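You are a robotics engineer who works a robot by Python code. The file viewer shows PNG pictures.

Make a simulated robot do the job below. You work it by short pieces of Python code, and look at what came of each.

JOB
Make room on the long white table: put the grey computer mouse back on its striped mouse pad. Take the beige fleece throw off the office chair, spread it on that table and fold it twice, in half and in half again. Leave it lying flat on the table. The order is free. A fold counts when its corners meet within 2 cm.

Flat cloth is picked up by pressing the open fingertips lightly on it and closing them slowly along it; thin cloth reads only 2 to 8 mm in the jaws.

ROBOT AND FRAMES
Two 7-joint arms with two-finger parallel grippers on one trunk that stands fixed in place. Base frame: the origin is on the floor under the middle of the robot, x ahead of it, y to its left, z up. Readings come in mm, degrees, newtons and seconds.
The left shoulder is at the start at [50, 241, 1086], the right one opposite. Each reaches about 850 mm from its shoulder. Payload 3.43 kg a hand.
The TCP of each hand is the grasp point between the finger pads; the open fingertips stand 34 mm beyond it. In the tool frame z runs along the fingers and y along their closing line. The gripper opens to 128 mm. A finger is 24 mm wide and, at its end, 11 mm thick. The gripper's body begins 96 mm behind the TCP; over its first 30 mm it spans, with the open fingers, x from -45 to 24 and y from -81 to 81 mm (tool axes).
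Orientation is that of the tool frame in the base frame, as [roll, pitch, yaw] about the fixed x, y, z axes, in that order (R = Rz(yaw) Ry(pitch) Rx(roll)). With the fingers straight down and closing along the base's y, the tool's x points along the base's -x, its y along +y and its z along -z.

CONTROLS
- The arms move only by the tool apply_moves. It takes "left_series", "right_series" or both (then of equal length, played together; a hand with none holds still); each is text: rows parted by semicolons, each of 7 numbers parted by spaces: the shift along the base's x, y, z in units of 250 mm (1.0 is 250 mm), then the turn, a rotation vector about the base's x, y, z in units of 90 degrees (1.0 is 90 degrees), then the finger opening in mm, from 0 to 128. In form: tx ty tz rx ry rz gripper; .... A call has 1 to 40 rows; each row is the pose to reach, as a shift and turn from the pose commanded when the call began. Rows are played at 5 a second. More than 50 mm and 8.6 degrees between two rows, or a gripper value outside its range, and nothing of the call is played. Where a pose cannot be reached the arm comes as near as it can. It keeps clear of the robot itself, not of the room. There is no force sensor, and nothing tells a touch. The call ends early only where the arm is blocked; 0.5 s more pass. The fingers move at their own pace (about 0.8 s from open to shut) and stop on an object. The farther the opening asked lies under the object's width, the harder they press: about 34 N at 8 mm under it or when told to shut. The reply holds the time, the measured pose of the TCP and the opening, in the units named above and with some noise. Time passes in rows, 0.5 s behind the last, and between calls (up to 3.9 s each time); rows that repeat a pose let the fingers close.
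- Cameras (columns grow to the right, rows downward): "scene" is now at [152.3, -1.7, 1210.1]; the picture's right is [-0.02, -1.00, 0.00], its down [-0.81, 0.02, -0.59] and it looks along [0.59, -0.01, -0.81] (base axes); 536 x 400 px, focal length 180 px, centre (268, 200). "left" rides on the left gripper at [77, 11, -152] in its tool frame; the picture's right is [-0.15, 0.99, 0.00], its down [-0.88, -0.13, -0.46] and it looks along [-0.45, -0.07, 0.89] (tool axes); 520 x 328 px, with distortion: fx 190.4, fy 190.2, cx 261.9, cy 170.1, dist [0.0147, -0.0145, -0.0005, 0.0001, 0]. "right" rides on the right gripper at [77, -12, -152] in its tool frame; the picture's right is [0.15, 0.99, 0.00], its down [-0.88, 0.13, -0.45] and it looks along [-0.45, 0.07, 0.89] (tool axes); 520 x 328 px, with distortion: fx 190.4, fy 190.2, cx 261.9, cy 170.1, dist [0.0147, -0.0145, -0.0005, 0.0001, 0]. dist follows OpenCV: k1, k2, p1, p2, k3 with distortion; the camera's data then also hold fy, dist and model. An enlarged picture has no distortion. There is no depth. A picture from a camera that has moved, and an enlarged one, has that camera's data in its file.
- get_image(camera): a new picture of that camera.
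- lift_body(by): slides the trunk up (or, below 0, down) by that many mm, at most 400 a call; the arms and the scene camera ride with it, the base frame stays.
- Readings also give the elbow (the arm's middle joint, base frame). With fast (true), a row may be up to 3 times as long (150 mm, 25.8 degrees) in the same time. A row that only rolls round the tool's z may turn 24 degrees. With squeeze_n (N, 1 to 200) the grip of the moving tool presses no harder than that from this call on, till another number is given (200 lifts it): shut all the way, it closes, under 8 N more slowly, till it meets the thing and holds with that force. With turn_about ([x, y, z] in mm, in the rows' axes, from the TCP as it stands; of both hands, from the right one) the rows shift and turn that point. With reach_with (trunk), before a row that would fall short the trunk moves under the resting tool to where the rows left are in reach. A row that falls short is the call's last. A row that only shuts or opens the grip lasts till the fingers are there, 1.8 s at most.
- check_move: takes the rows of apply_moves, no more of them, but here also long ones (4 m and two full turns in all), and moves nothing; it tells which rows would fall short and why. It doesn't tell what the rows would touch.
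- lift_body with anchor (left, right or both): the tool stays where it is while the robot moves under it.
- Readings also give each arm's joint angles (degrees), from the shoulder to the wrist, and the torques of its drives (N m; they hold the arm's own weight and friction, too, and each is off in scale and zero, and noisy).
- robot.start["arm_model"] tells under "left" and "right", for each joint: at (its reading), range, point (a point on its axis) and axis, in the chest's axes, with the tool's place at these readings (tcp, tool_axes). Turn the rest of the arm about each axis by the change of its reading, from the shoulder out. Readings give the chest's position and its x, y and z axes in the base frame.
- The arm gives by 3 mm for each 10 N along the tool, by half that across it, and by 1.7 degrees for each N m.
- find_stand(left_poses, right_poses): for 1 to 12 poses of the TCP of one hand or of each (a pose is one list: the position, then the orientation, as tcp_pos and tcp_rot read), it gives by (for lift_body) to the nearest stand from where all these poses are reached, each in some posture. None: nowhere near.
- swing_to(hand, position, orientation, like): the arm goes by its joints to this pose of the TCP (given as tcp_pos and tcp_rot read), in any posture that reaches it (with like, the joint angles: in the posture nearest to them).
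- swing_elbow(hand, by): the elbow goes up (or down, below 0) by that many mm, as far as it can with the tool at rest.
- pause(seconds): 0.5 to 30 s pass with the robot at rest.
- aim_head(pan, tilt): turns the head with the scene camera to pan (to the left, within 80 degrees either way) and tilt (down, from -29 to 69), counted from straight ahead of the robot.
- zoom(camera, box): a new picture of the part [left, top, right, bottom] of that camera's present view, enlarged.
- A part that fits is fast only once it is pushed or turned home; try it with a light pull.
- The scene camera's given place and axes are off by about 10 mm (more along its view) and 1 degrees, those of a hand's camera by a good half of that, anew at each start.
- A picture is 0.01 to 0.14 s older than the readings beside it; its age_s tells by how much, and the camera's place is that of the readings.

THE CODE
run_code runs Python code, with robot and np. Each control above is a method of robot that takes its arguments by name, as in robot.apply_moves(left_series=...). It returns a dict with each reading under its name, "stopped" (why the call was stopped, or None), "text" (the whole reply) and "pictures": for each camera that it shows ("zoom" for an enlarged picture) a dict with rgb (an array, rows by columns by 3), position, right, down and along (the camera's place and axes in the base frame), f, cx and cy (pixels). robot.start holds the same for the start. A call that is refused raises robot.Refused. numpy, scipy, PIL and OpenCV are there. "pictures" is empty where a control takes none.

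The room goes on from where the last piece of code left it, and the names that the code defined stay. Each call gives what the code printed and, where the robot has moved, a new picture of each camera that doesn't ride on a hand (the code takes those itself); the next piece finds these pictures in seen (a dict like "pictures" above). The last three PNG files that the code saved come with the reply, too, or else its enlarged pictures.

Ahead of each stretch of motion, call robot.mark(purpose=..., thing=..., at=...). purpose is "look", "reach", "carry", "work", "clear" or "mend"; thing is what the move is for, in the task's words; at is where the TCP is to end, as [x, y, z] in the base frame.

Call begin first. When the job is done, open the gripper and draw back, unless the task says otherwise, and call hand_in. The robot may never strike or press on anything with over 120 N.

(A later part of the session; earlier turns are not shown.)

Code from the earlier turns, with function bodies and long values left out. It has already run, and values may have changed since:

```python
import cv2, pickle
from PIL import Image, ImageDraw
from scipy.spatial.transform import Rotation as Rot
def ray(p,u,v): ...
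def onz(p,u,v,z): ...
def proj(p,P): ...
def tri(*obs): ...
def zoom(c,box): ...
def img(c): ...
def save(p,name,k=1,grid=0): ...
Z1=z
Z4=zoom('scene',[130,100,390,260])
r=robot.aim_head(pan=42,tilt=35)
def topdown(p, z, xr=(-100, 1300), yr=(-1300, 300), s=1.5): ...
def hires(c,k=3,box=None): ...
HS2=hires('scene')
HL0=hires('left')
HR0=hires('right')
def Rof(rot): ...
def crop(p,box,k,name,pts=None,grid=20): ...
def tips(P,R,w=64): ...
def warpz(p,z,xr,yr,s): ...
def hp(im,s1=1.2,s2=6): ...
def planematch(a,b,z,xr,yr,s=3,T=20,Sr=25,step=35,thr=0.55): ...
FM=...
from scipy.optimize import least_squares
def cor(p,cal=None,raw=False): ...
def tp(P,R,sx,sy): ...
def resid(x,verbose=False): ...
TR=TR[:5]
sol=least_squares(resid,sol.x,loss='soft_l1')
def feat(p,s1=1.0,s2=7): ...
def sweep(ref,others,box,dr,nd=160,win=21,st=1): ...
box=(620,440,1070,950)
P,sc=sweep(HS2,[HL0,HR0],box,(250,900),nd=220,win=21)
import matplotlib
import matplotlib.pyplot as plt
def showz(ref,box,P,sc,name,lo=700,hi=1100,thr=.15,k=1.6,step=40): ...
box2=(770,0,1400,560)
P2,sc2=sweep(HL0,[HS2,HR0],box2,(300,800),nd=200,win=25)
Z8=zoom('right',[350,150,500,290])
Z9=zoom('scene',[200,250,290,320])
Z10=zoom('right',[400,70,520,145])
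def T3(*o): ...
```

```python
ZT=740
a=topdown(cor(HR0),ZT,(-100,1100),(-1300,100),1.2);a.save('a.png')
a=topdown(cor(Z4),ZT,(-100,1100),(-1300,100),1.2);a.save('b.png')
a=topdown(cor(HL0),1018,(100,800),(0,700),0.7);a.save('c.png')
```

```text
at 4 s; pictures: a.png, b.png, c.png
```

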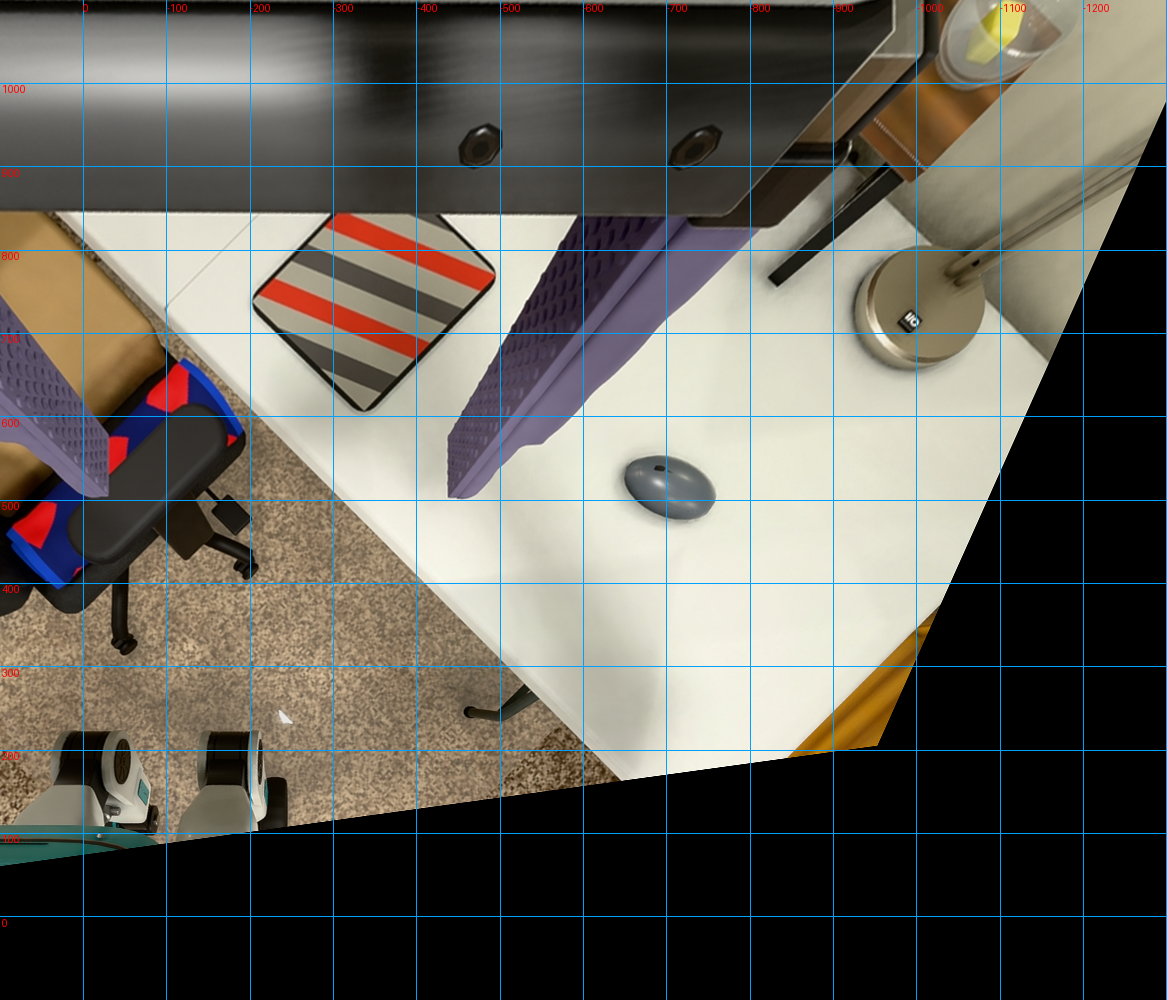

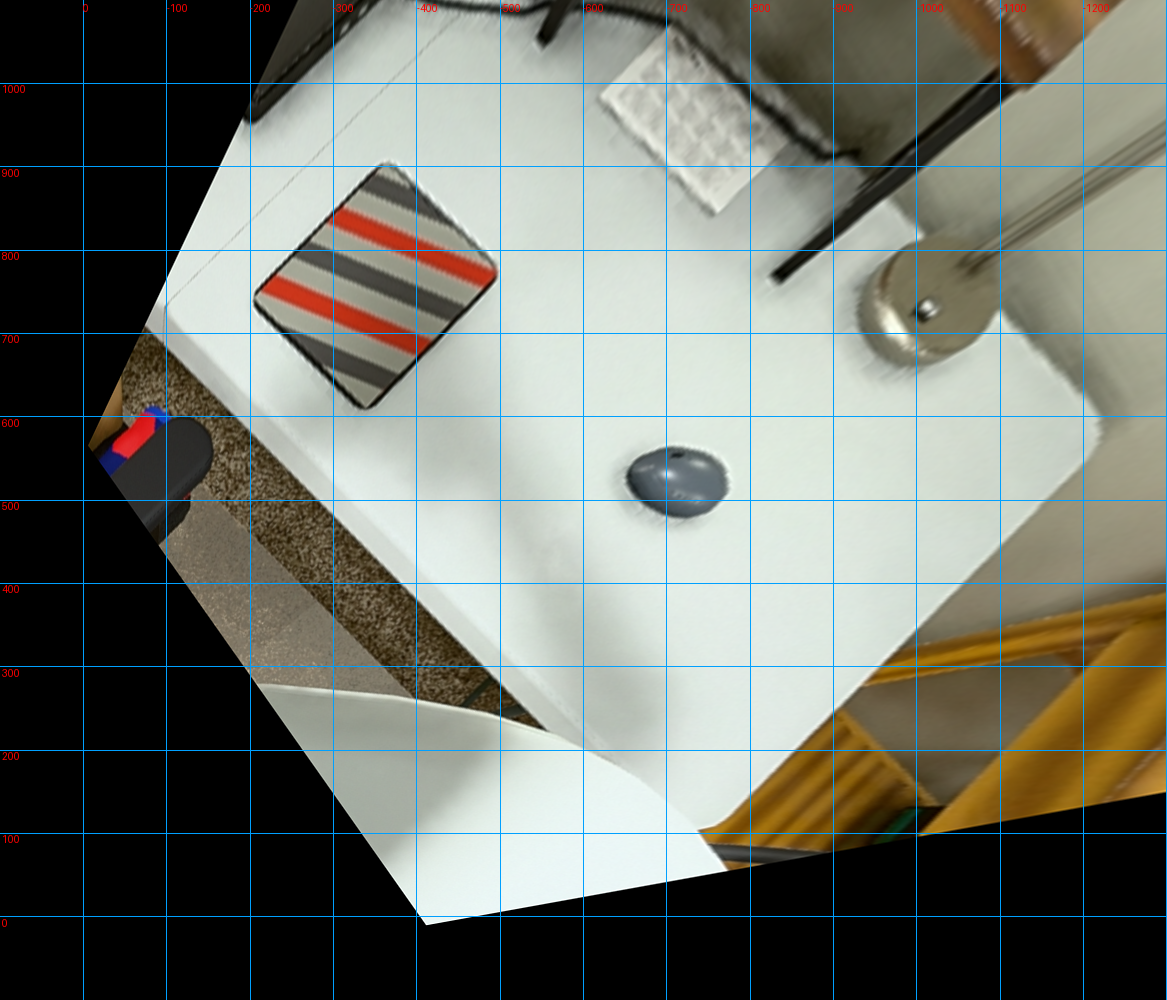

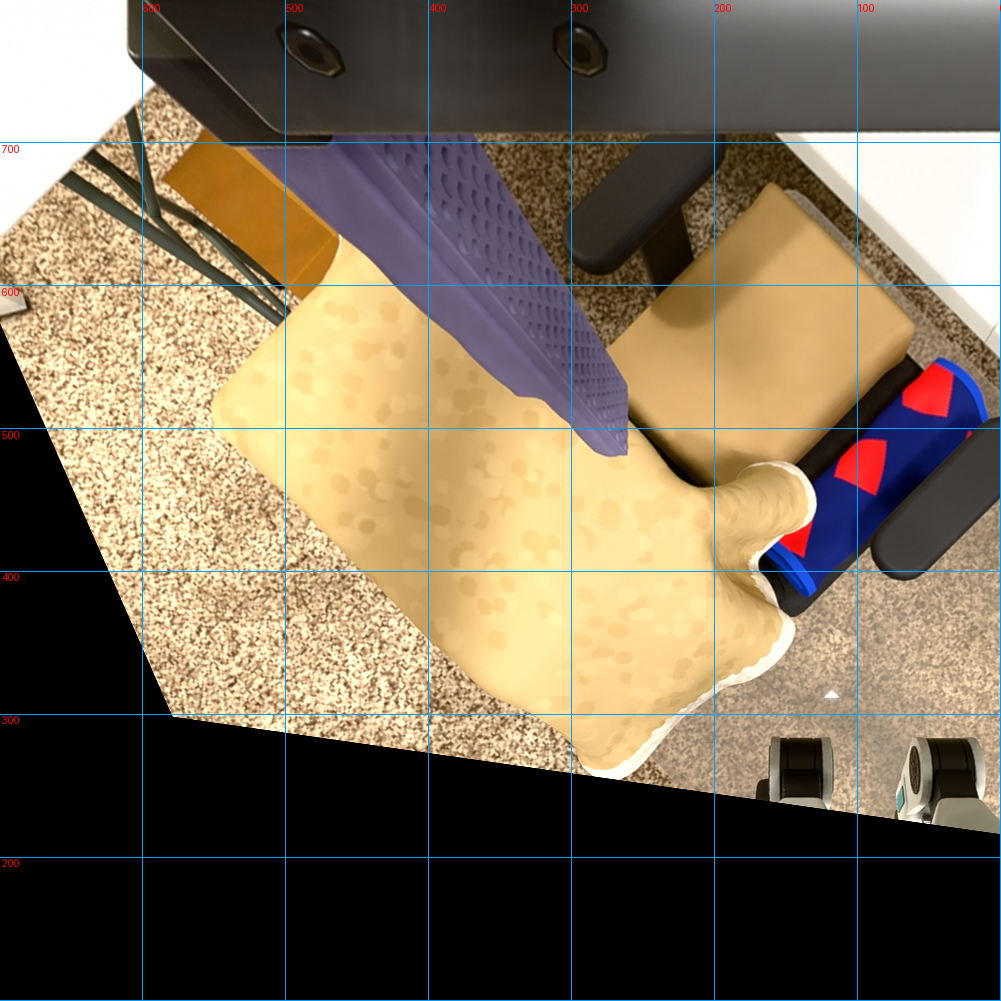

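```python
AM=robot.start['arm_model']
def fk(hand,q,chest=(-1.6,-0.6,1085.9),full=False):
    m=AM[hand];R=np.eye(3);t=np.zeros(3);pts=[];axs=[]
    for i in range(7):
        a=np.array(m['axis'][i]);a=a/np.linalg.norm(a);p=np.array(m['point'][i])
        pts.append(R@p+t+chest);axs.append(R@a)
        th=np.radians(q[i]-m['at'][i]);K=np.array([[0,-a[2],a[1]],[a[2],0,-a[0]],[-a[1],a[0],0]])
        Ri=np.eye(3)+np.sin(th)*K+(1-np.cos(th))*K@K
        t=R@(p-Ri@p)+t;R=R@Ri
    P=R@np.array(m['tcp'])+t+chest;Rt=R@np.array(m['tool_axes']).T
    return (P,Rt,np.array(pts),np.array(axs)) if full else (P,Rt)
for h in('left','right'):
    q=list(AM[h]['at']);P,Rt,pts,axs=fk(h,q,full=True);print(h,P,np.linalg.norm(pts[5]-pts[1]))
    for e in(2,10,20,40,144):
        q[3]=e;P,Rt,pts,axs=fk(h,q,full=True);print(e,np.linalg.norm(pts[5]-pts[1]))
    P,Rt,pts,axs=fk(h,[0]*7,full=True);print(pts,axs,P,Rt)
# mouse ellipsoid fit
def mask_outline(p,seed,r):
    u,v=map(int,seed);sub=p['rgb'][v-r:v+r,u-r:u+r].astype(int)
    m=((sub[...,0]<165)&(sub[...,2]>=sub[...,0]+3)).astype(np.uint8)
    m=cv2.morphologyEx(m,cv2.MORPH_OPEN,np.ones((3,3),np.uint8))
    cs,_=cv2.findContours(m,cv2.RETR_EXTERNAL,cv2.CHAIN_APPROX_NONE);c=max(cs,key=cv2.contourArea)
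    return cv2.convexHull(c)[:,0,:]+[u-r,v-r]
views=[(HR0,mask_outline(HR0,(370,395),70)),(HL0,mask_outline(HL0,(148,468),62)),(Z1,mask_outline(Z1,(430,206),65)),(Z4,mask_outline(Z4,(313,164),40))]
def mres(x):
    c=x[:3];Rz=Rot.from_euler('z',x[3],degrees=True).as_matrix();A=np.diag(1/x[4:7])@Rz.T;r=[]
    for p,o in views:
        q=cor(p)
        for u,v in o:
            O,d=ray(q,u,v);O=A@(O-c);d=A@d;d/=np.linalg.norm(d);r.append((np.linalg.norm(O-d*(O@d))-1)*30)
    return r
s=least_squares(mres,[508,-690,757,74,54,32,17],loss='soft_l1');print(s.x,np.std(s.fun))
```

```text
left [ 417.6  135.6 1267.3] 566.7901992801217
2 610.524132064485
10 611.0919160239791
20 607.6171930227681
40 586.8603171215185
144 226.81789915905986
[[  48.4   176.2  1085.9 ]
 [  48.4   240.6  1085.9 ]
 [  48.36  240.51  992.9 ]
 [  68.33  240.53  775.88]
 [  48.27  240.55  679.94]
 [  48.28  240.57  475.98]
 [  48.23  240.56  420.98]] [[ 0. -1.  0.]
 [ 1.  0. -0.]
 [ 0. -0.  1.]
 [ 0. -1. -0.]
 [ 0. -0.  1.]
 [ 0. -1. -0.]
 [ 0. -0.  1.]] [ 48.24 240.57 239.98] [[-1. -0. -0.]
 [-0.  1.  0.]
 [ 0.  0. -1.]]
right [ 358.6 -254.6 1197.3] 465.7851006633854
2 610.549501467994
10 611.1117547478382
20 607.6299953093979
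40 586.8588417101828
144 226.75373796793875
[[  48.4  -177.3  1085.9 ]
 [  48.4  -241.7  1085.9 ]
 [  48.4  -241.69  992.82]
 [  68.44 -241.7   775.85]
 [  48.46 -241.65  679.92]
 [  48.45 -241.65  475.96]
 [  48.53 -241.62  420.96]] [[ 0. -1.  0.]
 [-1.  0.  0.]
 [-0. -0. -1.]
 [-0. -1.  0.]
 [-0. -0. -1.]
 [-0. -1.  0.]
 [-0. -0. -1.]] [  48.43 -241.7   239.96] [[-1.  0. -0.]
 [ 0.  1. -0.]
 [ 0. -0. -1.]]
[ 508.42 -690.16  754.87   59.42   51.89   24.73   27.3 ] 0.9913170618495326
at 4 s; pictures: none, as the robot has not moved
```

```python
M1=zoom('right',[88,108,160,155]);M1['cam']='right'; save(M1,'a.png',2,50)
M2=zoom('left',[15,133,87,180]);M2['cam']='left'; save(M2,'b.png',2,50)
crop(Z1,(360,160,500,250),7,'c.png')
for cz in(15,18,21):
    s=least_squares(lambda x:mres(np.r_[x[:2],740+cz,x[2:5],cz]),[508,-690,74,54,32],loss='soft_l1');print(cz,s.x,np.std(s.fun))
```

```text
15 [ 509.73 -691.79   70.7    55.11   32.58] 2.5514700882516026
18 [ 507.72 -687.69   67.14   54.26   29.91] 2.2276898728821677
21 [ 506.32 -684.29   64.88   53.28   28.15] 2.082678297548778
at 4 s; pictures: a.png, b.png, c.png
```

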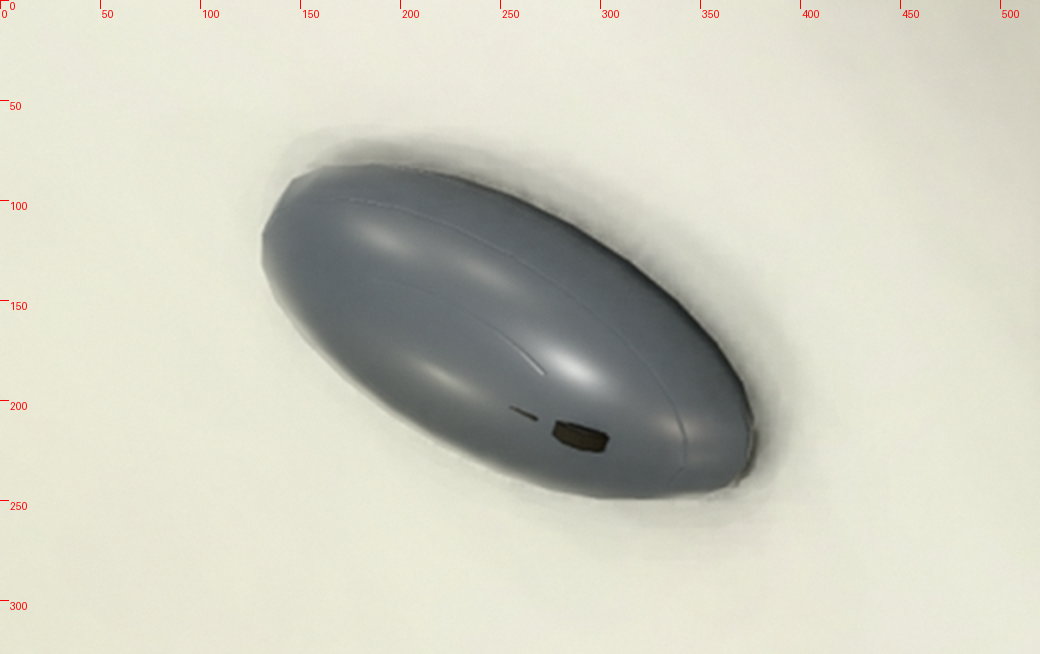

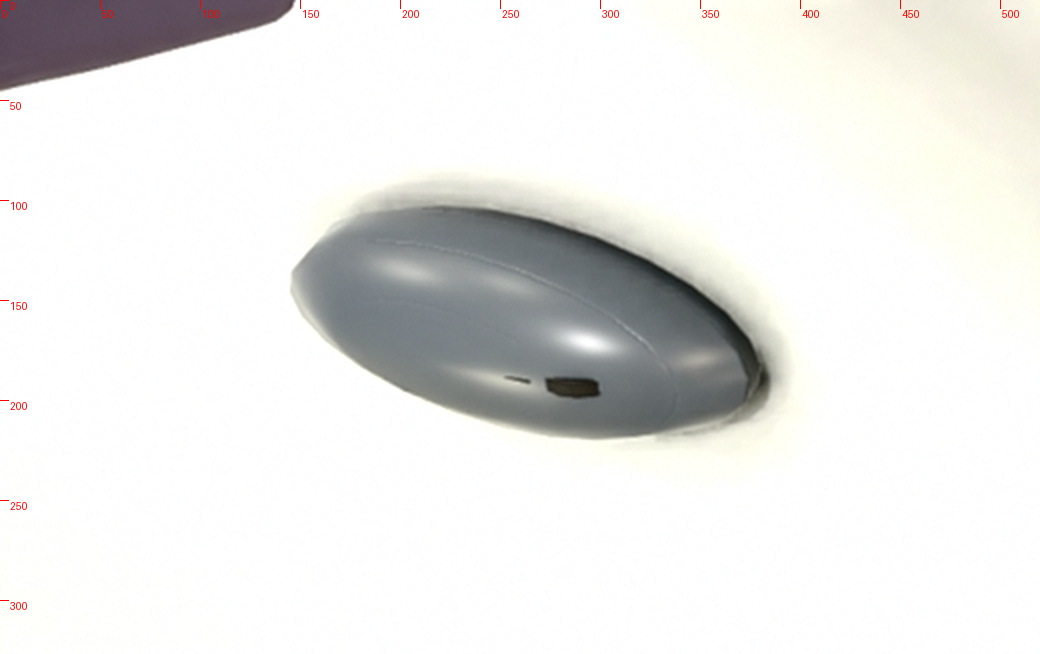

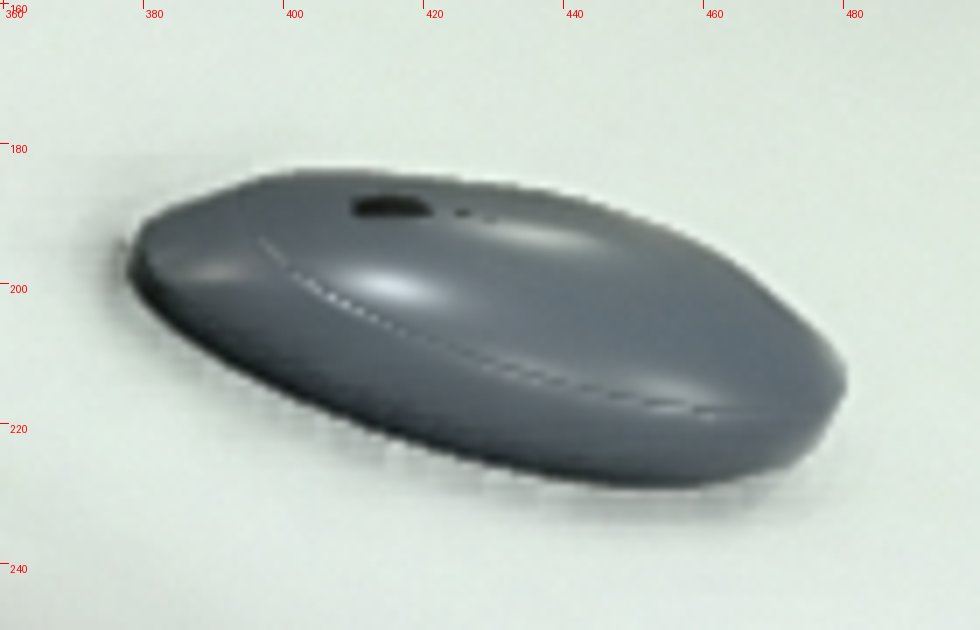

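```python
from scipy.spatial.transform import Slerp
from scipy.interpolate import CubicSpline, PchipInterpolator
def rv(R): return Rot.from_matrix(R).as_rotvec()
def eul(R): return Rot.from_matrix(R).as_euler('xyz',degrees=True)
def unit(v): v=np.array(v,float); return v/np.linalg.norm(v)
def Rzy(z,y):
    z=unit(z);y=np.array(y,float);y=unit(y-z*(y@z));return np.stack([np.cross(y,z),y,z],1)
def Rzx(z,x):
    z=unit(z);x=np.array(x,float);x=unit(x-z*(x@z));return np.stack([x,np.cross(z,x),z],1)
def hd(a): return np.array([np.cos(np.radians(a)),np.sin(np.radians(a)),0])
def Rt_(az,tilt,spin=0):
    # fingers lean by tilt from straight down towards azimuth az; spin 0: camera (tool x) on the upper side; closing line level
    z=hd(az)*np.sin(np.radians(tilt))+np.array([0,0,-np.cos(np.radians(tilt))])
    x=hd(az)*np.cos(np.radians(tilt))+np.array([0,0,np.sin(np.radians(tilt))])
    return Rzx(z,x)@Rot.from_euler('z',spin,degrees=True).as_matrix()
def RZ(a): return Rot.from_euler('z',a,degrees=True).as_matrix()
def ik(hand,P,R,q0,cz=1085.9,it=80):
    lim=np.array(AM[hand]['range']);q=np.array(q0,float)
    for k in range(it):
        p,Rr,pts,axs=fk(hand,q,(-1.6,-.6,cz),True)
        e=np.r_[(P-p)/300,rv(R@Rr.T)]
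        if np.linalg.norm(e)<5e-4:break
        J=np.r_[np.cross(axs,p-pts).T/300,axs.T]
        for _ in range(3):
            dq=J.T@np.linalg.solve(J@J.T+1e-3*np.eye(6),e)
            bad=((q<=lim[:,0]+1e-6)&(dq<0))|((q>=lim[:,1]-1e-6)&(dq>0))
            if not bad.any():break
            J[:,bad]=0
        dq=np.degrees(dq);dq*=min(1,15/max(1e-9,np.abs(dq).max()));q=np.clip(q+dq,lim[:,0],lim[:,1])
    return q,np.linalg.norm(e[:3])*300,np.degrees(np.linalg.norm(e[3:]))
rng=np.random.default_rng(0)
def ikall(hand,P,R,cz=1085.9,n=40,show=6):
    lim=np.array(AM[hand]['range']);out=[]
    for _ in range(n):
        q,a,b=ik(hand,np.array(P,float),R,rng.uniform(lim[:,0],lim[:,1]),cz)
        if a<1 and b<.5: out.append((np.min(np.r_[np.delete(q-lim[:,0],3),np.delete(lim[:,1]-q,3)]),q))
    out.sort(key=lambda t:-t[0]);res=[]
    for m,q in out:
        if all(np.abs(q-r).max()>40 for r in res):
            res.append(q)
            if len(res)<=show: print('  ',round(m),np.round(q),'elbow',np.round(fk(hand,q,(-1.6,-.6,cz),True)[2][3]))
    return res
ST={}
def upd(r,sync=()):
    for h in('left','right'):
        ST[h]=dict(P=np.array(r[h+'_tcp_pos']),R=Rof(r[h+'_tcp_rot']),w=r[h+'_width'],q=np.array(r[h+'_joint angles']),tq=np.array(r[h+'_joint torques']),el=np.array(r[h+'_elbow']))
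    ST['cz']=r['chest position'][2];ST['t']=r['time_s']
    for h in sync: CMD[h]['P']=ST[h]['P'].copy();CMD[h]['R']=ST[h]['R'].copy()
CMD={'left':{'g':128},'right':{'g':128}}
upd(r,('left','right'))
def show(hs=('left','right')):
    for h in hs: s=ST[h];print(h,np.round(s['P'],1),np.round(eul(s['R']),1),'w',s['w'],'q',np.round(s['q']),'el',np.round(s['el']))
    print('chest',ST['cz'],'t',ST['t'])
mh=63
Rg=Rt_(mh+180,28)
def roll(R,side,a):
    ax=np.cross([0,0,-1],side);return Rot.from_rotvec(unit(ax)*np.radians(a)).as_matrix()@R
Rg=roll(Rg,hd(mh-90),5);print(Rg[:,2])
tipg=np.array([508,-690,749.])+hd(mh+180)*5
Pg=tipg-34*Rg[:,2]
turn=np.degrees(np.arctan2(-110,700)-np.arctan2(Rg[1,2],Rg[0,2]));print(turn)
Rp=RZ(92)@Rg;Pp=np.array([750,-350,752.])+RZ(92)@(Pg-[508,-690,749.])
for sp in(0,180):
    S=Rot.from_euler('z',sp,degrees=True).as_matrix()
    print('spin',sp,'pick');ikall('right',Pg,Rg@S,1000);print('place');ikall('right',Pp,Rp@S,1000)
```

```text
[-0.14 -0.45 -0.88]
98.76049159392859
spin 0 pick
   41 [ 93.  18. 103.  33.  52.  71.  74.] elbow [ 337. -356. 1009.]
   40 [  92.   18.   99.   33. -124.  -71. -107.] elbow [ 338. -354. 1005.]
   31 [  79.   20.   60.   33.  -80.  -84. -110.] elbow [ 330. -364.  954.]
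   29 [ 77.  21.  53.  33. 107.  86.  71.] elbow [ 327. -369.  947.]
   28 [  98.   48. -119.   33.   84.  -83.  -76.] elbow [ 267. -461. 1020.]
   18 [ 73.  45. -39.  33.  22. -97. -87.] elbow [ 271. -452.  950.]
place
   50 [  90.   27.  -94.   40. -102.   63.   43.] elbow [ 334. -364. 1000.]
   34 [  89.   27.  -89.   40.   74.  -65. -138.] elbow [ 334. -364.  993.]
   25 [  76.   22.  -48.   40. -139.   75.   35.] elbow [ 335. -346.  942.]
   22 [  72.   18.  -30.   40.   26.  -79. -150.] elbow [ 337. -327.  924.]
   17 [ 74.  -6.  42.  40. 140.  76.   5.] elbow [ 351. -225.  931.]
   14 [ 102.   22. -133.   40.  113.  -51. -139.] elbow [ 337. -345. 1049.]
spin 180 pick
   41 [  94.   18.  106.   33.   48.   70. -105.] elbow [ 337. -357. 1013.]
   37 [  85.   18.   78.   33. -100.  -78.   70.] elbow [ 337. -355.  977.]
   27 [  76.   22.   48.   33.  113.   88. -108.] elbow [ 324. -373.  943.]
   24 [ 73.  25.  36.  33. -54. -91.  73.] elbow [ 317. -383.  934.]
   23 [  83.   49.  -74.   33. -130.   92.  -80.] elbow [ 264. -464.  980.]
   22 [ 100.   47. -125.   33.  -91.   81.  -76.] elbow [ 269. -459. 1026.]
place
   35 [  92.   27. -100.   40.  -97.   61. -137.] elbow [ 334. -363. 1008.]
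   33 [  97.   25. -114.   40.   95.  -57.   43.] elbow [ 335. -358. 1026.]
   21 [  75.   21.  -43.   40. -143.   77. -146.] elbow [ 336. -340.  936.]
   21 [ 72.  -2.  30.  40. -30. -78.   9.] elbow [ 349. -239.  921.]
   16 [ 102.   -7.  131.   40. -124.  -48.    1.] elbow [ 354. -217. 1050.]
at 4 s; pictures: none, as the robot has not moved
```

```python
def path(hand,wps,v=42,w=7.5,n=None,start=None,ease=True):
    s0=start or (CMD[hand]['P'],CMD[hand]['R'],CMD[hand]['g'])
    W=[s0]
    for x in wps:
        P,R,g=x;W.append((np.array(P,float) if P is not None else W[-1][0],R if R is not None else W[-1][1],g if g is not None else W[-1][2]))
    c=[0]
    for a,b in zip(W,W[1:]): c.append(c[-1]+max(np.linalg.norm(b[0]-a[0])/v,np.degrees(np.linalg.norm(rv(b[1]@a[1].T)))/w,0.05))
    c=np.array(c);sp=PchipInterpolator(c,np.array([x[0] for x in W])) if len(W)>2 else (lambda t:W[0][0]+np.outer(t/c[-1],W[1][0]-W[0][0]))
    sl=Slerp(c,Rot.from_matrix(np.array([x[1] for x in W])))
    T=np.linspace(0,c[-1],600);PP=sp(T);RR=sl(T)
    d=np.maximum(np.linalg.norm(np.diff(PP,axis=0),axis=1)/v,np.degrees((RR[1:]*RR[:-1].inv()).magnitude())/w)+1e-9
    S=np.r_[0,np.cumsum(d)]
    N=n or int(np.ceil(S[-1]+(1.5 if ease else 0)))
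    sp_=np.ones(N)
    if ease and N>=4: sp_[0]=.5;sp_[-1]=.35;sp_[-2]=.75
    ss=np.cumsum(sp_)/sp_.sum()*S[-1];t=np.clip(np.interp(ss,S,T),0,c[-1])
    G=np.interp(t,c,[x[2] for x in W])
    return [(p,R,g) for p,R,g in zip(sp(t),sl(t).as_matrix(),G)]
def txt(hand,rows):
    P0,R0=CMD[hand]['P'],CMD[hand]['R'];out=[];prev=np.zeros(3)
    for P,R,g in rows:
        r=rv(R@R0.T);a=np.linalg.norm(r)
        if a>1e-6:
            alt=r-2*np.pi*r/a
            if np.linalg.norm(alt-prev)<np.linalg.norm(r-prev): r=alt
        prev=r
        out.append(' '.join('%.5f'%x for x in np.r_[(P-P0)/250,np.degrees(r)/90])+' %.1f'%np.clip(g,0,128))
    return '; '.join(out)
def pad(L,R):
    if L and R:
        n=max(len(L),len(R));L=L+[L[-1]]*(n-len(L));R=R+[R[-1]]*(n-len(R))
    return L,R
def check(left=None,right=None):
    left,right=pad(left,right);kw={}
    n=len(left or right);idx=list(range(n)) if n<=40 else sorted(set(np.linspace(0,n-1,40).round().astype(int)))
    if left: kw['left_series']=txt('left',[left[i] for i in idx])
    if right: kw['right_series']=txt('right',[right[i] for i in idx])
    r=robot.check_move(**kw);print('check',n,':',r['text']);return r
def play(left=None,right=None,quiet=False,**kw0):
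    left,right=pad(left,right);n=len(left or right);k=int(np.ceil(n/40));m=int(np.ceil(n/k))
    for i in range(0,n,m):
        kw=dict(kw0)
        if left: kw['left_series']=txt('left',left[i:i+m])
        if right: kw['right_series']=txt('right',right[i:i+m])
        r=robot.apply_moves(**kw);upd(r);bad=False
        for h,rows in(('left',left),('right',right)):
            if rows:
                P,R,g=rows[i:i+m][-1];CMD[h].update(P=P.copy(),R=R.copy(),g=g)
                e=np.linalg.norm(ST[h]['P']-P);a=np.degrees(np.linalg.norm(rv(ST[h]['R']@R.T)))
                if e>3 or a>1.5: print('!!',h,'off by',np.round(ST[h]['P']-P,1),round(a,1))
        if r['stopped'] or 'short' in r['text']:
            print('STOPPED',r['stopped'],r['text']);upd(r,[h for h,rows in(('left',left),('right',right)) if rows]);break
    if not quiet: show([h for h,rows in(('left',left),('right',right)) if rows])
    return r
def sim(hand,rows,every=3,cz=None):
    q=ST[hand]['q']
    for i,(P,R,g) in enumerate(rows):
        q,a,b=ik(hand,P,R,q,cz or ST['cz'])
        if i%every==0 or i==len(rows)-1 or a>1: print(i,np.round(P),np.round(q),round(a,1),round(b,1),np.round(fk(hand,q,(-1.6,-.6,cz or ST['cz']),True)[2][3]))
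    return q
Ppre=Pg-Rg[:,2]*40+np.array([0,0,70])
rows=path('right',[(Ppre,Rg,88)]);sim('right',rows);check(right=rows)
rows2=path('right',[(Ppre,Rg,88),(Pg,Rg,88),(Pg+[0,0,70],Rg,50),(Pp+[0,0,70],Rp,50),(Pp,Rp,50)]);sim('right',rows2);check(right=rows2)
```

```text
0 [ 367. -269. 1186.] [ -17.  141.   49.   88.  140. -108.   35.] 0.0 0.0 [ 135. -425. 1321.]
3 [ 401. -359. 1117.] [ -25.  133.   45.   88.  126. -108.   12.] 0.0 0.0 [ 156. -458. 1281.]
6 [ 435. -449. 1048.] [ -34.  129.   41.   82.  112. -105.  -13.] 0.0 0.0 [ 177. -474. 1247.]
9 [ 470. -538.  979.] [-46. 129.  38.  70. 102. -96. -38.] 0.0 0.0 [ 207. -476. 1215.]
12 [ 504. -628.  909.] [-64. 132.  37.  49.  99. -84. -63.] 0.0 0.0 [ 251. -462. 1169.]
14 [ 516. -661.  884.] [-66. 146.  -0.  40. 136. -68. -78.] 2.7 0.4 [ 291. -416. 1172.]
check 15 : every row is in reach
0 [ 369. -273. 1194.] [ -17.  141.   49.   86.  140. -109.   34.] 0.0 0.0 [ 135. -423. 1323.]
3 [ 418. -382. 1160.] [ -26.  137.   46.   75.  125. -113.    6.] 0.0 0.0 [ 164. -444. 1291.]
6 [ 461. -485. 1106.] [ -37.  135.   43.   61.  113. -110.  -23.] 0.0 0.0 [ 199. -450. 1260.]
9 [ 496. -575. 1029.] [ -52.  136.   40.   46.  106. -101.  -50.] 0.0 0.0 [ 240. -448. 1218.]
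12 [ 515. -644.  928.] [-66. 138.  33.  37. 107. -85. -70.] 0.0 0.0 [ 271. -443. 1166.]
13 [ 516. -659.  889.] [-66. 146.  -0.  39. 137. -70. -78.] 1.8 0.3 [ 292. -415. 1172.]
14 [ 515. -669.  849.] [-66. 147.  -7.  44. 141. -60. -77.] 15.1 3.1 [ 293. -413. 1173.]
15 [ 513. -675.  808.] [-66. 147. -10.  51. 141. -52. -73.] 28.7 5.2 [ 291. -416. 1172.]
16 [ 511. -679.  790.] [-66. 144.  -7.  50. 134. -51. -69.] 45.1 8.2 [ 285. -425. 1169.]
17 [ 511. -679.  832.] [-66. 144.  -3.  46. 134. -58. -74.] 17.1 3.5 [ 285. -426. 1169.]
18 [ 512. -677.  849.] [-66. 145.  -6.  45. 139. -59. -81.] 8.9 1.8 [ 289. -419. 1171.]
21 [ 557. -612.  851.] [-61. 147.   2.  57. 127. -51. -87.] 0.0 0.0 [ 286. -411. 1193.]
24 [ 627. -510.  851.] [-66. 147.  25.  59. 108. -54. -91.] 0.1 0.0 [ 297. -404. 1179.]
25 [ 650. -476.  852.] [-66. 147.  30.  61. 103. -53. -92.] 7.8 1.0 [ 298. -402. 1178.]
26 [ 674. -442.  852.] [-66. 147.  33.  63. 100. -51. -95.] 18.4 2.2 [ 298. -401. 1179.]
27 [ 697. -409.  852.] [-66. 147.  36.  66.  98. -49. -99.] 30.3 3.5 [ 298. -401. 1179.]
28 [ 717. -380.  852.] [ -66.  147.   38.   67.   98.  -46. -104.] 40.9 4.5 [ 299. -400. 1180.]
29 [ 731. -359.  852.] [ -66.  147.   39.   68.   99.  -43. -111.] 48.2 5.0 [ 299. -400. 1180.]
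30 [ 738. -349.  852.] [ -66.  147.   38.   67.  102.  -40. -120.] 50.1 4.9 [ 299. -400. 1180.]
31 [ 739. -348.  827.] [ -66.  147.   35.   69.  104.  -35. -122.] 57.7 5.1 [ 298. -401. 1179.]
32 [ 739. -348.  796.] [ -66.  147.   31.   72.  102.  -31. -119.] 71.0 5.6 [ 298. -402. 1178.]
33 [ 739. -348.  782.] [ -66.  147.   29.   73.  101.  -29. -117.] 77.9 5.8 [ 298. -402. 1178.]
check 34 : right hand would fall short: row 15, 16, 17, 18, 19, 26, 27, 28, 29, 30, 31, 32, 33, 34 (row 15: joint 1, 2 at its end (1 is at the shoulder); short by 33.0 mm and 1.0 degrees; another posture of the arm reaches the last pose; with reach_with the robot looks for a place from which the rows are in reach)
at 4 s; pictures: scene
```

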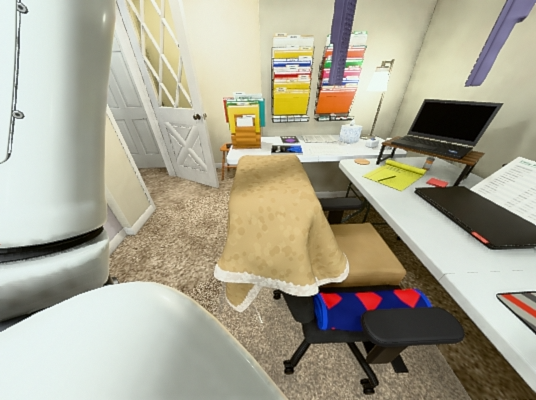

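```python
def best(hand,P,R,like,cz=None,wt=None,n=30):
    cz=cz or ST['cz'];lim=np.array(AM[hand]['range']);o=[]
    for i in range(n):
        q,a,b=ik(hand,np.array(P,float),R,np.clip(np.array(like)+rng.normal(0,15,7)*(i>0),lim[:,0],lim[:,1]),cz)
        if a<1 and b<.5:o.append((np.linalg.norm(q-like),q))
    return min(o,key=lambda t:t[0])[1] if o else None
def jpath(hand,qa,qb,n=11):
    P0=fk(hand,qa,(-1.6,-.6,ST['cz']))[0];P1=fk(hand,qb,(-1.6,-.6,ST['cz']))[0];d=unit(P1-P0)
    for t in np.linspace(0,1,n):
        P,R,pts,_=fk(hand,qa+(qb-qa)*t,(-1.6,-.6,ST['cz']),True);e=P-P0
        print(np.round(P),'dev',round(np.linalg.norm(e-d*(e@d))),'z',np.round(R[:,2],2),'el',np.round(pts[3]),'wr',np.round(pts[5]))
for like in([105,48,-125,35,-96,90,104],[105,48,-125,35,84,-90,-76],[100,20,110,35,50,80,74]):
    q=best('right',Ppre,Rg,like);print(np.round(q));jpath('right',ST['right']['q'],q,7)
```

```text
[ 102.   48. -123.   37.  -94.   85.  107.]
[ 359. -255. 1197.] dev 0 z [ 0. -0. -1.] el [ 130. -419. 1328.] wr [ 359. -255. 1433.]
[ 471. -560. 1264.] dev 244 z [ 0.66 -0.33 -0.68] el [  54. -486. 1278.] wr [ 316. -482. 1424.]
[ 424. -828. 1258.] dev 403 z [ 0.64 -0.74 -0.22] el [  23. -532. 1193.] wr [ 273. -654. 1309.]
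[ 473. -875. 1162.] dev 353 z [ 0.75 -0.66  0.05] el [  50. -552. 1108.] wr [ 295. -721. 1149.]
[ 611. -717.  998.] dev 158 z [ 0.98 -0.1  -0.15] el [ 119. -543. 1059.] wr [ 379. -693. 1034.]
[ 613. -569.  828.] dev 144 z [ 0.57  0.23 -0.79] el [ 203. -510. 1064.] wr [ 477. -623. 1013.]
[ 516. -661.  884.] dev 0 z [-0.14 -0.45 -0.88] el [ 267. -460. 1122.] wr [ 551. -554. 1092.]
[ 102.   48. -123.   37.   86.  -85.  -73.]
[ 359. -255. 1197.] dev 0 z [ 0. -0. -1.] el [ 130. -419. 1328.] wr [ 359. -255. 1433.]
[ 368. -451. 1196.] dev 125 z [ 0.22  0.13 -0.97] el [  54. -486. 1278.] wr [ 316. -482. 1424.]
[ 343. -597. 1091.] dev 169 z [ 0.3   0.24 -0.92] el [  23. -532. 1193.] wr [ 272. -654. 1309.]
[ 347. -641.  933.] dev 151 z [ 0.22  0.34 -0.92] el [  49. -552. 1108.] wr [ 295. -720. 1149.]
[ 385. -618.  811.] dev 154 z [ 0.03  0.32 -0.95] el [ 119. -543. 1059.] wr [ 379. -693. 1035.]
[ 443. -612.  780.] dev 136 z [-0.15  0.05 -0.99] el [ 203. -510. 1064.] wr [ 477. -623. 1014.]
[ 516. -661.  884.] dev 0 z [-0.14 -0.45 -0.88] el [ 266. -460. 1122.] wr [ 550. -554. 1092.]
[ 96.  14. 105.  37.  47.  71.  74.]
[ 359. -255. 1197.] dev 0 z [ 0. -0. -1.] el [ 130. -419. 1328.] wr [ 359. -255. 1433.]
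[ 387. -341. 1440.] dev 249 z [ 0.85  0.39 -0.35] el [  50. -498. 1261.] wr [ 185. -432. 1521.]
[ 187. -591. 1614.] dev 561 z [0.7  0.1  0.71] el [  29. -544. 1155.] wr [  22. -615. 1447.]
[ -32. -885. 1450.] dev 753 z [-0.06 -0.56  0.83] el [  79. -549. 1056.] wr [ -18. -753. 1255.]
[   11. -1014.  1083.] dev 648 z [-0.42 -0.91  0.08] el [ 179. -513. 1009.] wr [ 109. -800. 1065.]
[ 277. -905.  851.] dev 317 z [-0.28 -0.74 -0.62] el [ 282. -439. 1032.] wr [ 342. -732.  997.]
[ 516. -661.  884.] dev 0 z [-0.14 -0.45 -0.88] el [ 343. -338. 1113.] wr [ 551. -554. 1092.]
at 4 s; pictures: none, as the robot has not moved
```

```python
for uv in((466,628),(400,705),(330,765),(655,565)): print(uv,onz(cor(HS2),*uv,12))
print('armrest rear/front approx')
print(T3((HS2,1235,970),(HR0,922,468),(HL0,655,398)))
print('far armrest',T3((HS2,1020,605),(HL0,955,600)))
print('heart',T3((HS2,1113,935),(HL0,724,425)))
print('shelf corner',T3((Z4,265,66),(HR0,205,628),(HL0,68,692)))
print('seat cushion corner',T3((HS2,1218,815),(HL0,722,540),(HR0,880,598)))
a=topdown(cor(HL0),12,(-600,1200),(-1300,1500),2);a.save('a.png')
for z in (600,650,700,750,800): print('B ray',onz(cor(HR0),1203,618,z),'  C? ray',onz(cor(HR0),1362,728,z))
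```

```text
(466, 628) [ 438.2  2155.16   12.  ]
(400, 705) [ 139.24 1882.03   12.  ]
(330, 765) [ -70.57 1763.95   12.  ]
(655, 565) [1190.67 2000.24   12.  ]
armrest rear/front approx
(array([532.84, -57.32, 691.84]), [8.5, 6.2, 7.7])
far armrest (array([865.89, 310.81, 750.27]), [9.4, 9.4])
heart (array([641.47,   6.24, 482.97]), [7.8, 7.8])
shelf corner (array([ 740.32, -818.92,  888.53]), [3.2, 2.1, 2.2])
seat cushion corner (array([818.16, -33.17, 575.55]), [9.0, 4.4, 8.4])
B ray [755.16 480.36 600.  ]   C? ray [945.61 876.44 600.  ]
B ray [723.72 431.24 650.  ]   C? ray [901.6  801.18 650.  ]
B ray [692.27 382.12 700.  ]   C? ray [857.6  725.93 700.  ]
B ray [660.83 333.   750.  ]   C? ray [813.59 650.68 750.  ]
B ray [629.39 283.87 800.  ]   C? ray [769.58 575.43 800.  ]
at 4 s; pictures: a.png
```

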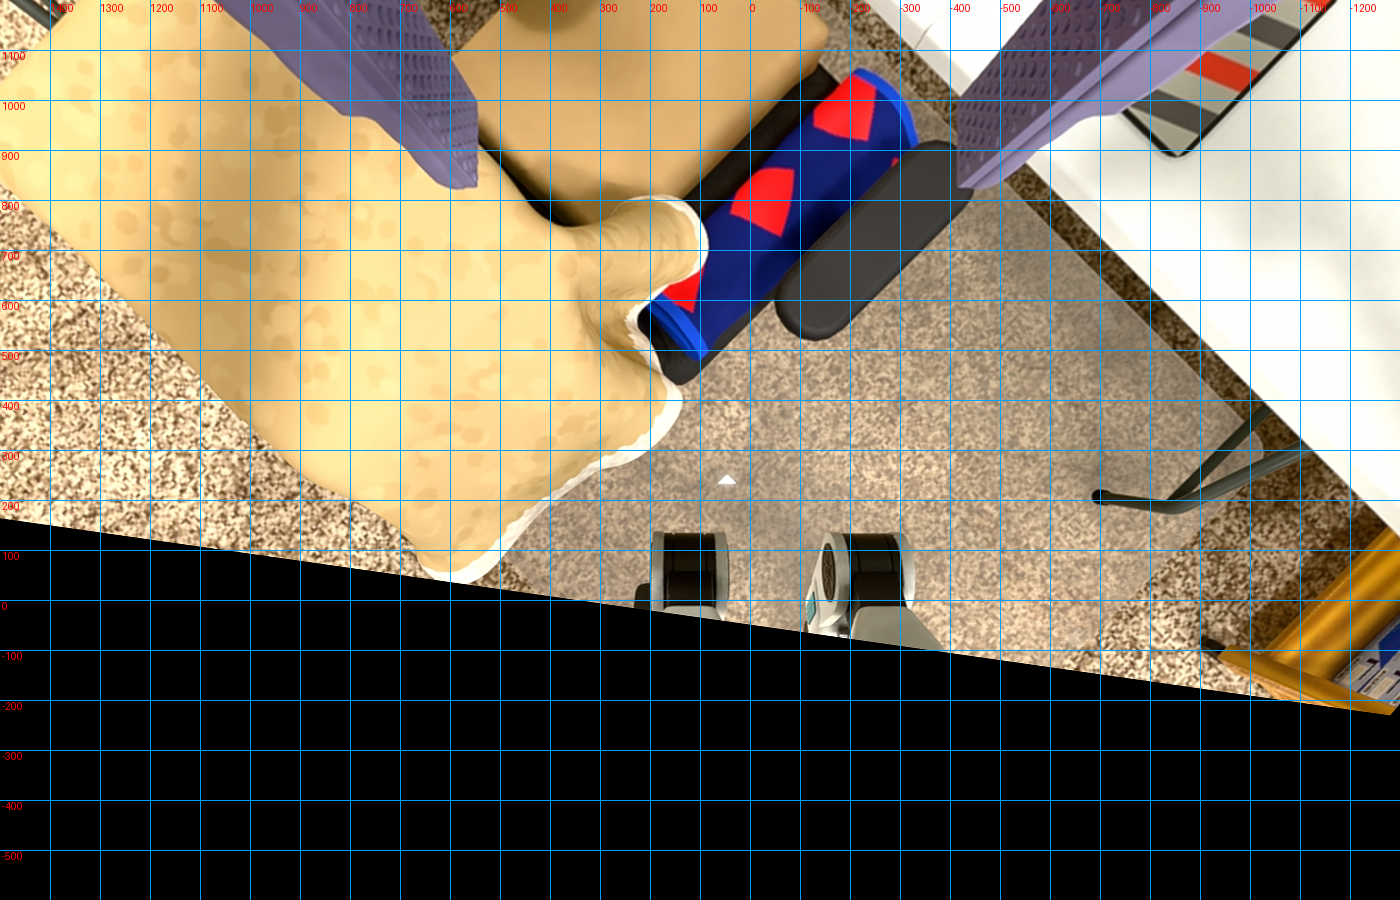

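```python
qq=best('right',Ppre,Rg,[110,48,-140,35,100,-80,-76]);print(np.round(qq))
robot.mark(purpose="reach",thing="grey computer mouse",at=Ppre.round().tolist())
r=robot.aim_head(pan=-40,tilt=45)
try:
    r=robot.swing_to(hand='right',position=Ppre.tolist(),orientation=eul(Rg).tolist(),like=qq.tolist())
    upd(r,('right',));show();print(r['stopped'])
    R1=img('right');R1['cam']='right';save(R1,'a.png',2,50)
except robot.Refused as e: print(e)
```

```text
[ 107.   45. -141.   37.  100.  -80.  -74.]
left [ 419.6  136.7 1267.4] [-180.     0.  -179.8] w 127.9 q [ 154.    9. -129.   52.  -28.  115. -146.] el [ 197.  276. 1361.]
right [ 516.8 -661.4  884.5] [-174.2  -27.8 -119.6] w 127.8 q [ 105.   47. -131.   38.   91.  -83.  -73.] el [ 265. -461. 1132.]
chest 1085.9 t 11.4
None
at 11 s; pictures: scene, a.png
```

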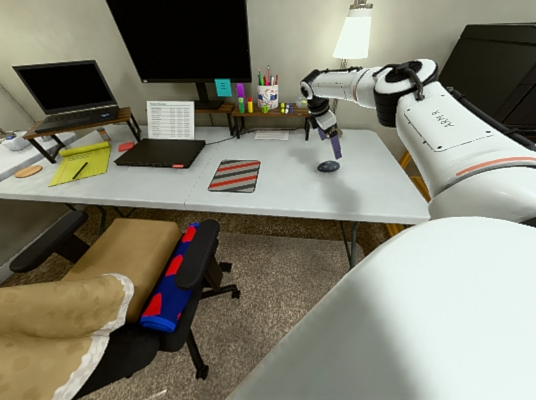

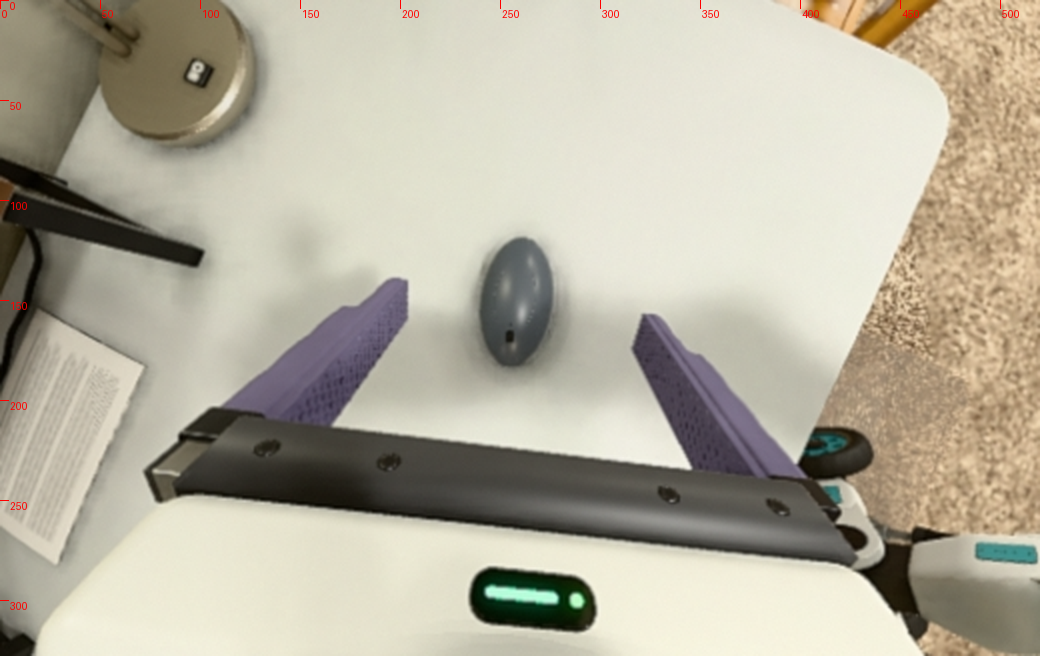

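```python
HR1=hires('right',3,[0,0,520,290]);save(HR1,'a.png',1,100)
HS3=hires('scene',4,[130,90,440,240]);save(HS3,'b.png',1.25,100)
```

```text
at 11 s; pictures: a.png, b.png
```

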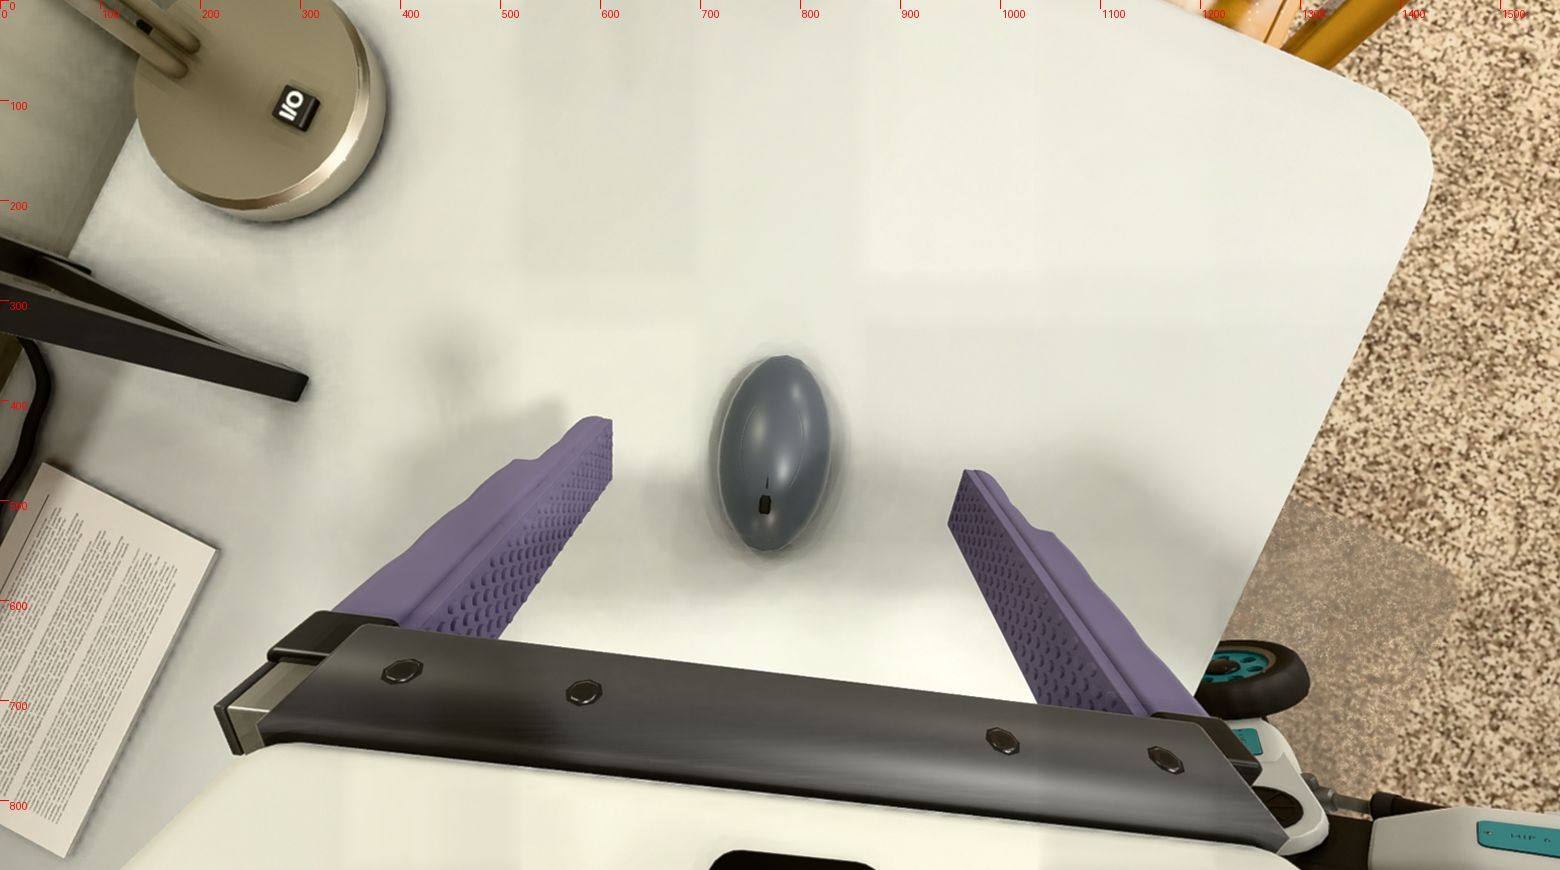

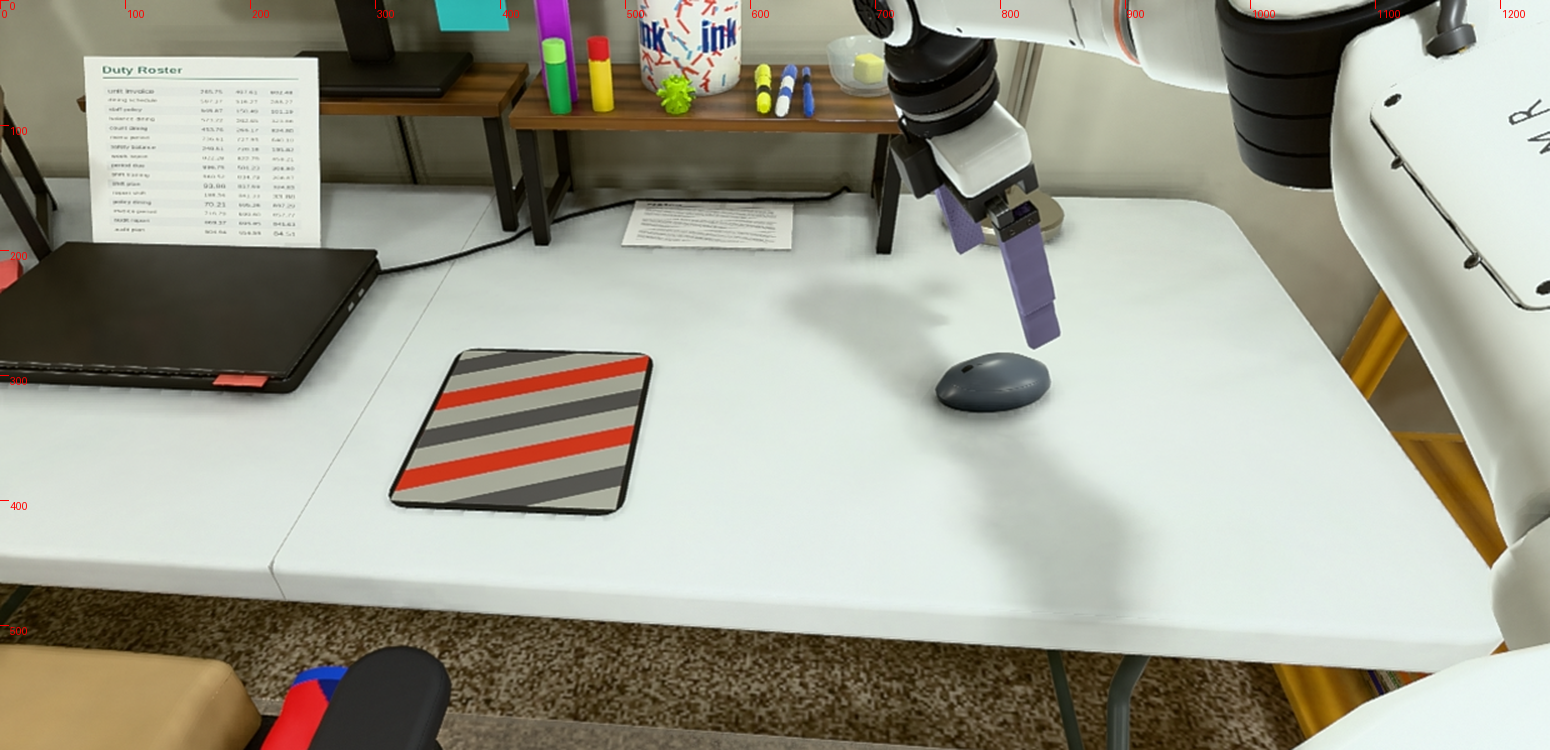

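```python
k=1/1.25
TR=[ [(Z1,148,169),(HR0,694,513),(HL0,453,495),(Z4,168,242),(HS3,621*k,512*k)],
 [(Z1,205,103),(HR0,568,604),(HL0,393,607),(Z4,174,174.5),(HS3,652*k,355*k)],
 [(Z1,46,118),(HR0,790,611),(Z4,63.5,256),(HS2,1489,882),(HS3,390*k,501*k)],
 [(Z1,416,189),(HR0,385,418),(HL0,157,482),(Z4,302,160.5),(HR1,765,504),(HS3,966.5*k,368*k)],
 [(Z1,516,110),(HR0,161,520),(HL0,50,617),(Z4,309.5,99),(HR1,292,105)],
 [(HR1,219,549),(HS3,792*k,250*k),(HL0,255,664),(Z4,226,122),(Z1,327,76)],
 [(HR1,65,857),(HS3,621*k,245.5*k),(Z4,153.5,128.5),(Z1,220,39.5)],
 [(HR1,308,376),(HS3,891*k,253.5*k),(HR0,303,565),(Z4,266,119)],
]
FM2=[]
for a,b,n in((HR1,HL0,'1'),(HR1,HR0,'2')):
    m=planematch(a,b,12,(-800,500),(-1500,-200),thr=0.45);print(n,len(m));FM2+=[(a,b,x) for x in m]
FM+=FM2
sol=least_squares(resid,sol.x,loss='soft_l1');print(sol.x); resid(sol.x,True)
CAL={'scene':sol.x[0:6],'left':sol.x[6:12],'right':sol.x[12:18]}
q=cor(HR1)
for z in(748,755):
    a,b,c,d=[onz(q,u,v,z) for u,v in((783,355),(764,550),(719,446),(830,456))]
    print((a+b)/2,np.linalg.norm(a-b),np.degrees(np.arctan2(*(b-a)[1::-1])),(c+d)/2,np.linalg.norm(c-d))
```

```text
1 0
2 0
[-8.71 -2.5  -4.97  0.37 -1.44  0.55 -0.24  3.32 -1.13 -0.01  0.24 -0.13  2.47  1.25 -9.56  0.34 -0.8   0.04  7.37]
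[ 608.23 -338.75  738.8 ] [1.9, 1.5, 2.7, 0.8, 3.3]
[ 767.34 -495.72  742.14] [1.4, 1.1, 1.4, 1.9, 2.0]
[ 736.83 -201.2   743.73] [0.9, 1.7, 1.0, 2.3, 0.6]
[ 525.83 -671.4   771.25] [0.5, 0.5, 0.8, 0.4, 0.5, 1.1]
[ 702.36 -974.14  759.25] [0.6, 1.1, 0.5, 0.8, 0.7]
[ 839.56 -756.93  740.86] [0.6, 1.0, 0.9, 0.4, 0.9]
[ 981.3  -616.47  741.37] [0.1, 0.9, 1.3, 0.5]
[ 758.24 -836.11  738.95] [0.5, 0.7, 0.8, 0.3]
known [ 2.   0.2  1.9 -0.9 -0.6 -0.  -0.4 -0.   1.3  0.4  1.2  0.1 -0.9 -0.3 -0.6 -0.4  1.6 -0.4  1.5 -1.8 -1.1 -0.8 -0.3  0.2  0.3  0.2  2.8 -0.2]
floor med 0.6277662598687641
[ 512.59 -698.95  748.  ] 109.83341467228266 64.95783813655714 [ 511.98 -699.4   748.  ] 62.415812428334995
[ 512.54 -697.98  755.  ] 107.41553571829805 64.95783813655717 [ 511.94 -698.41  755.  ] 61.04178723102501
at 11 s; pictures: none, as the robot has not moved
```

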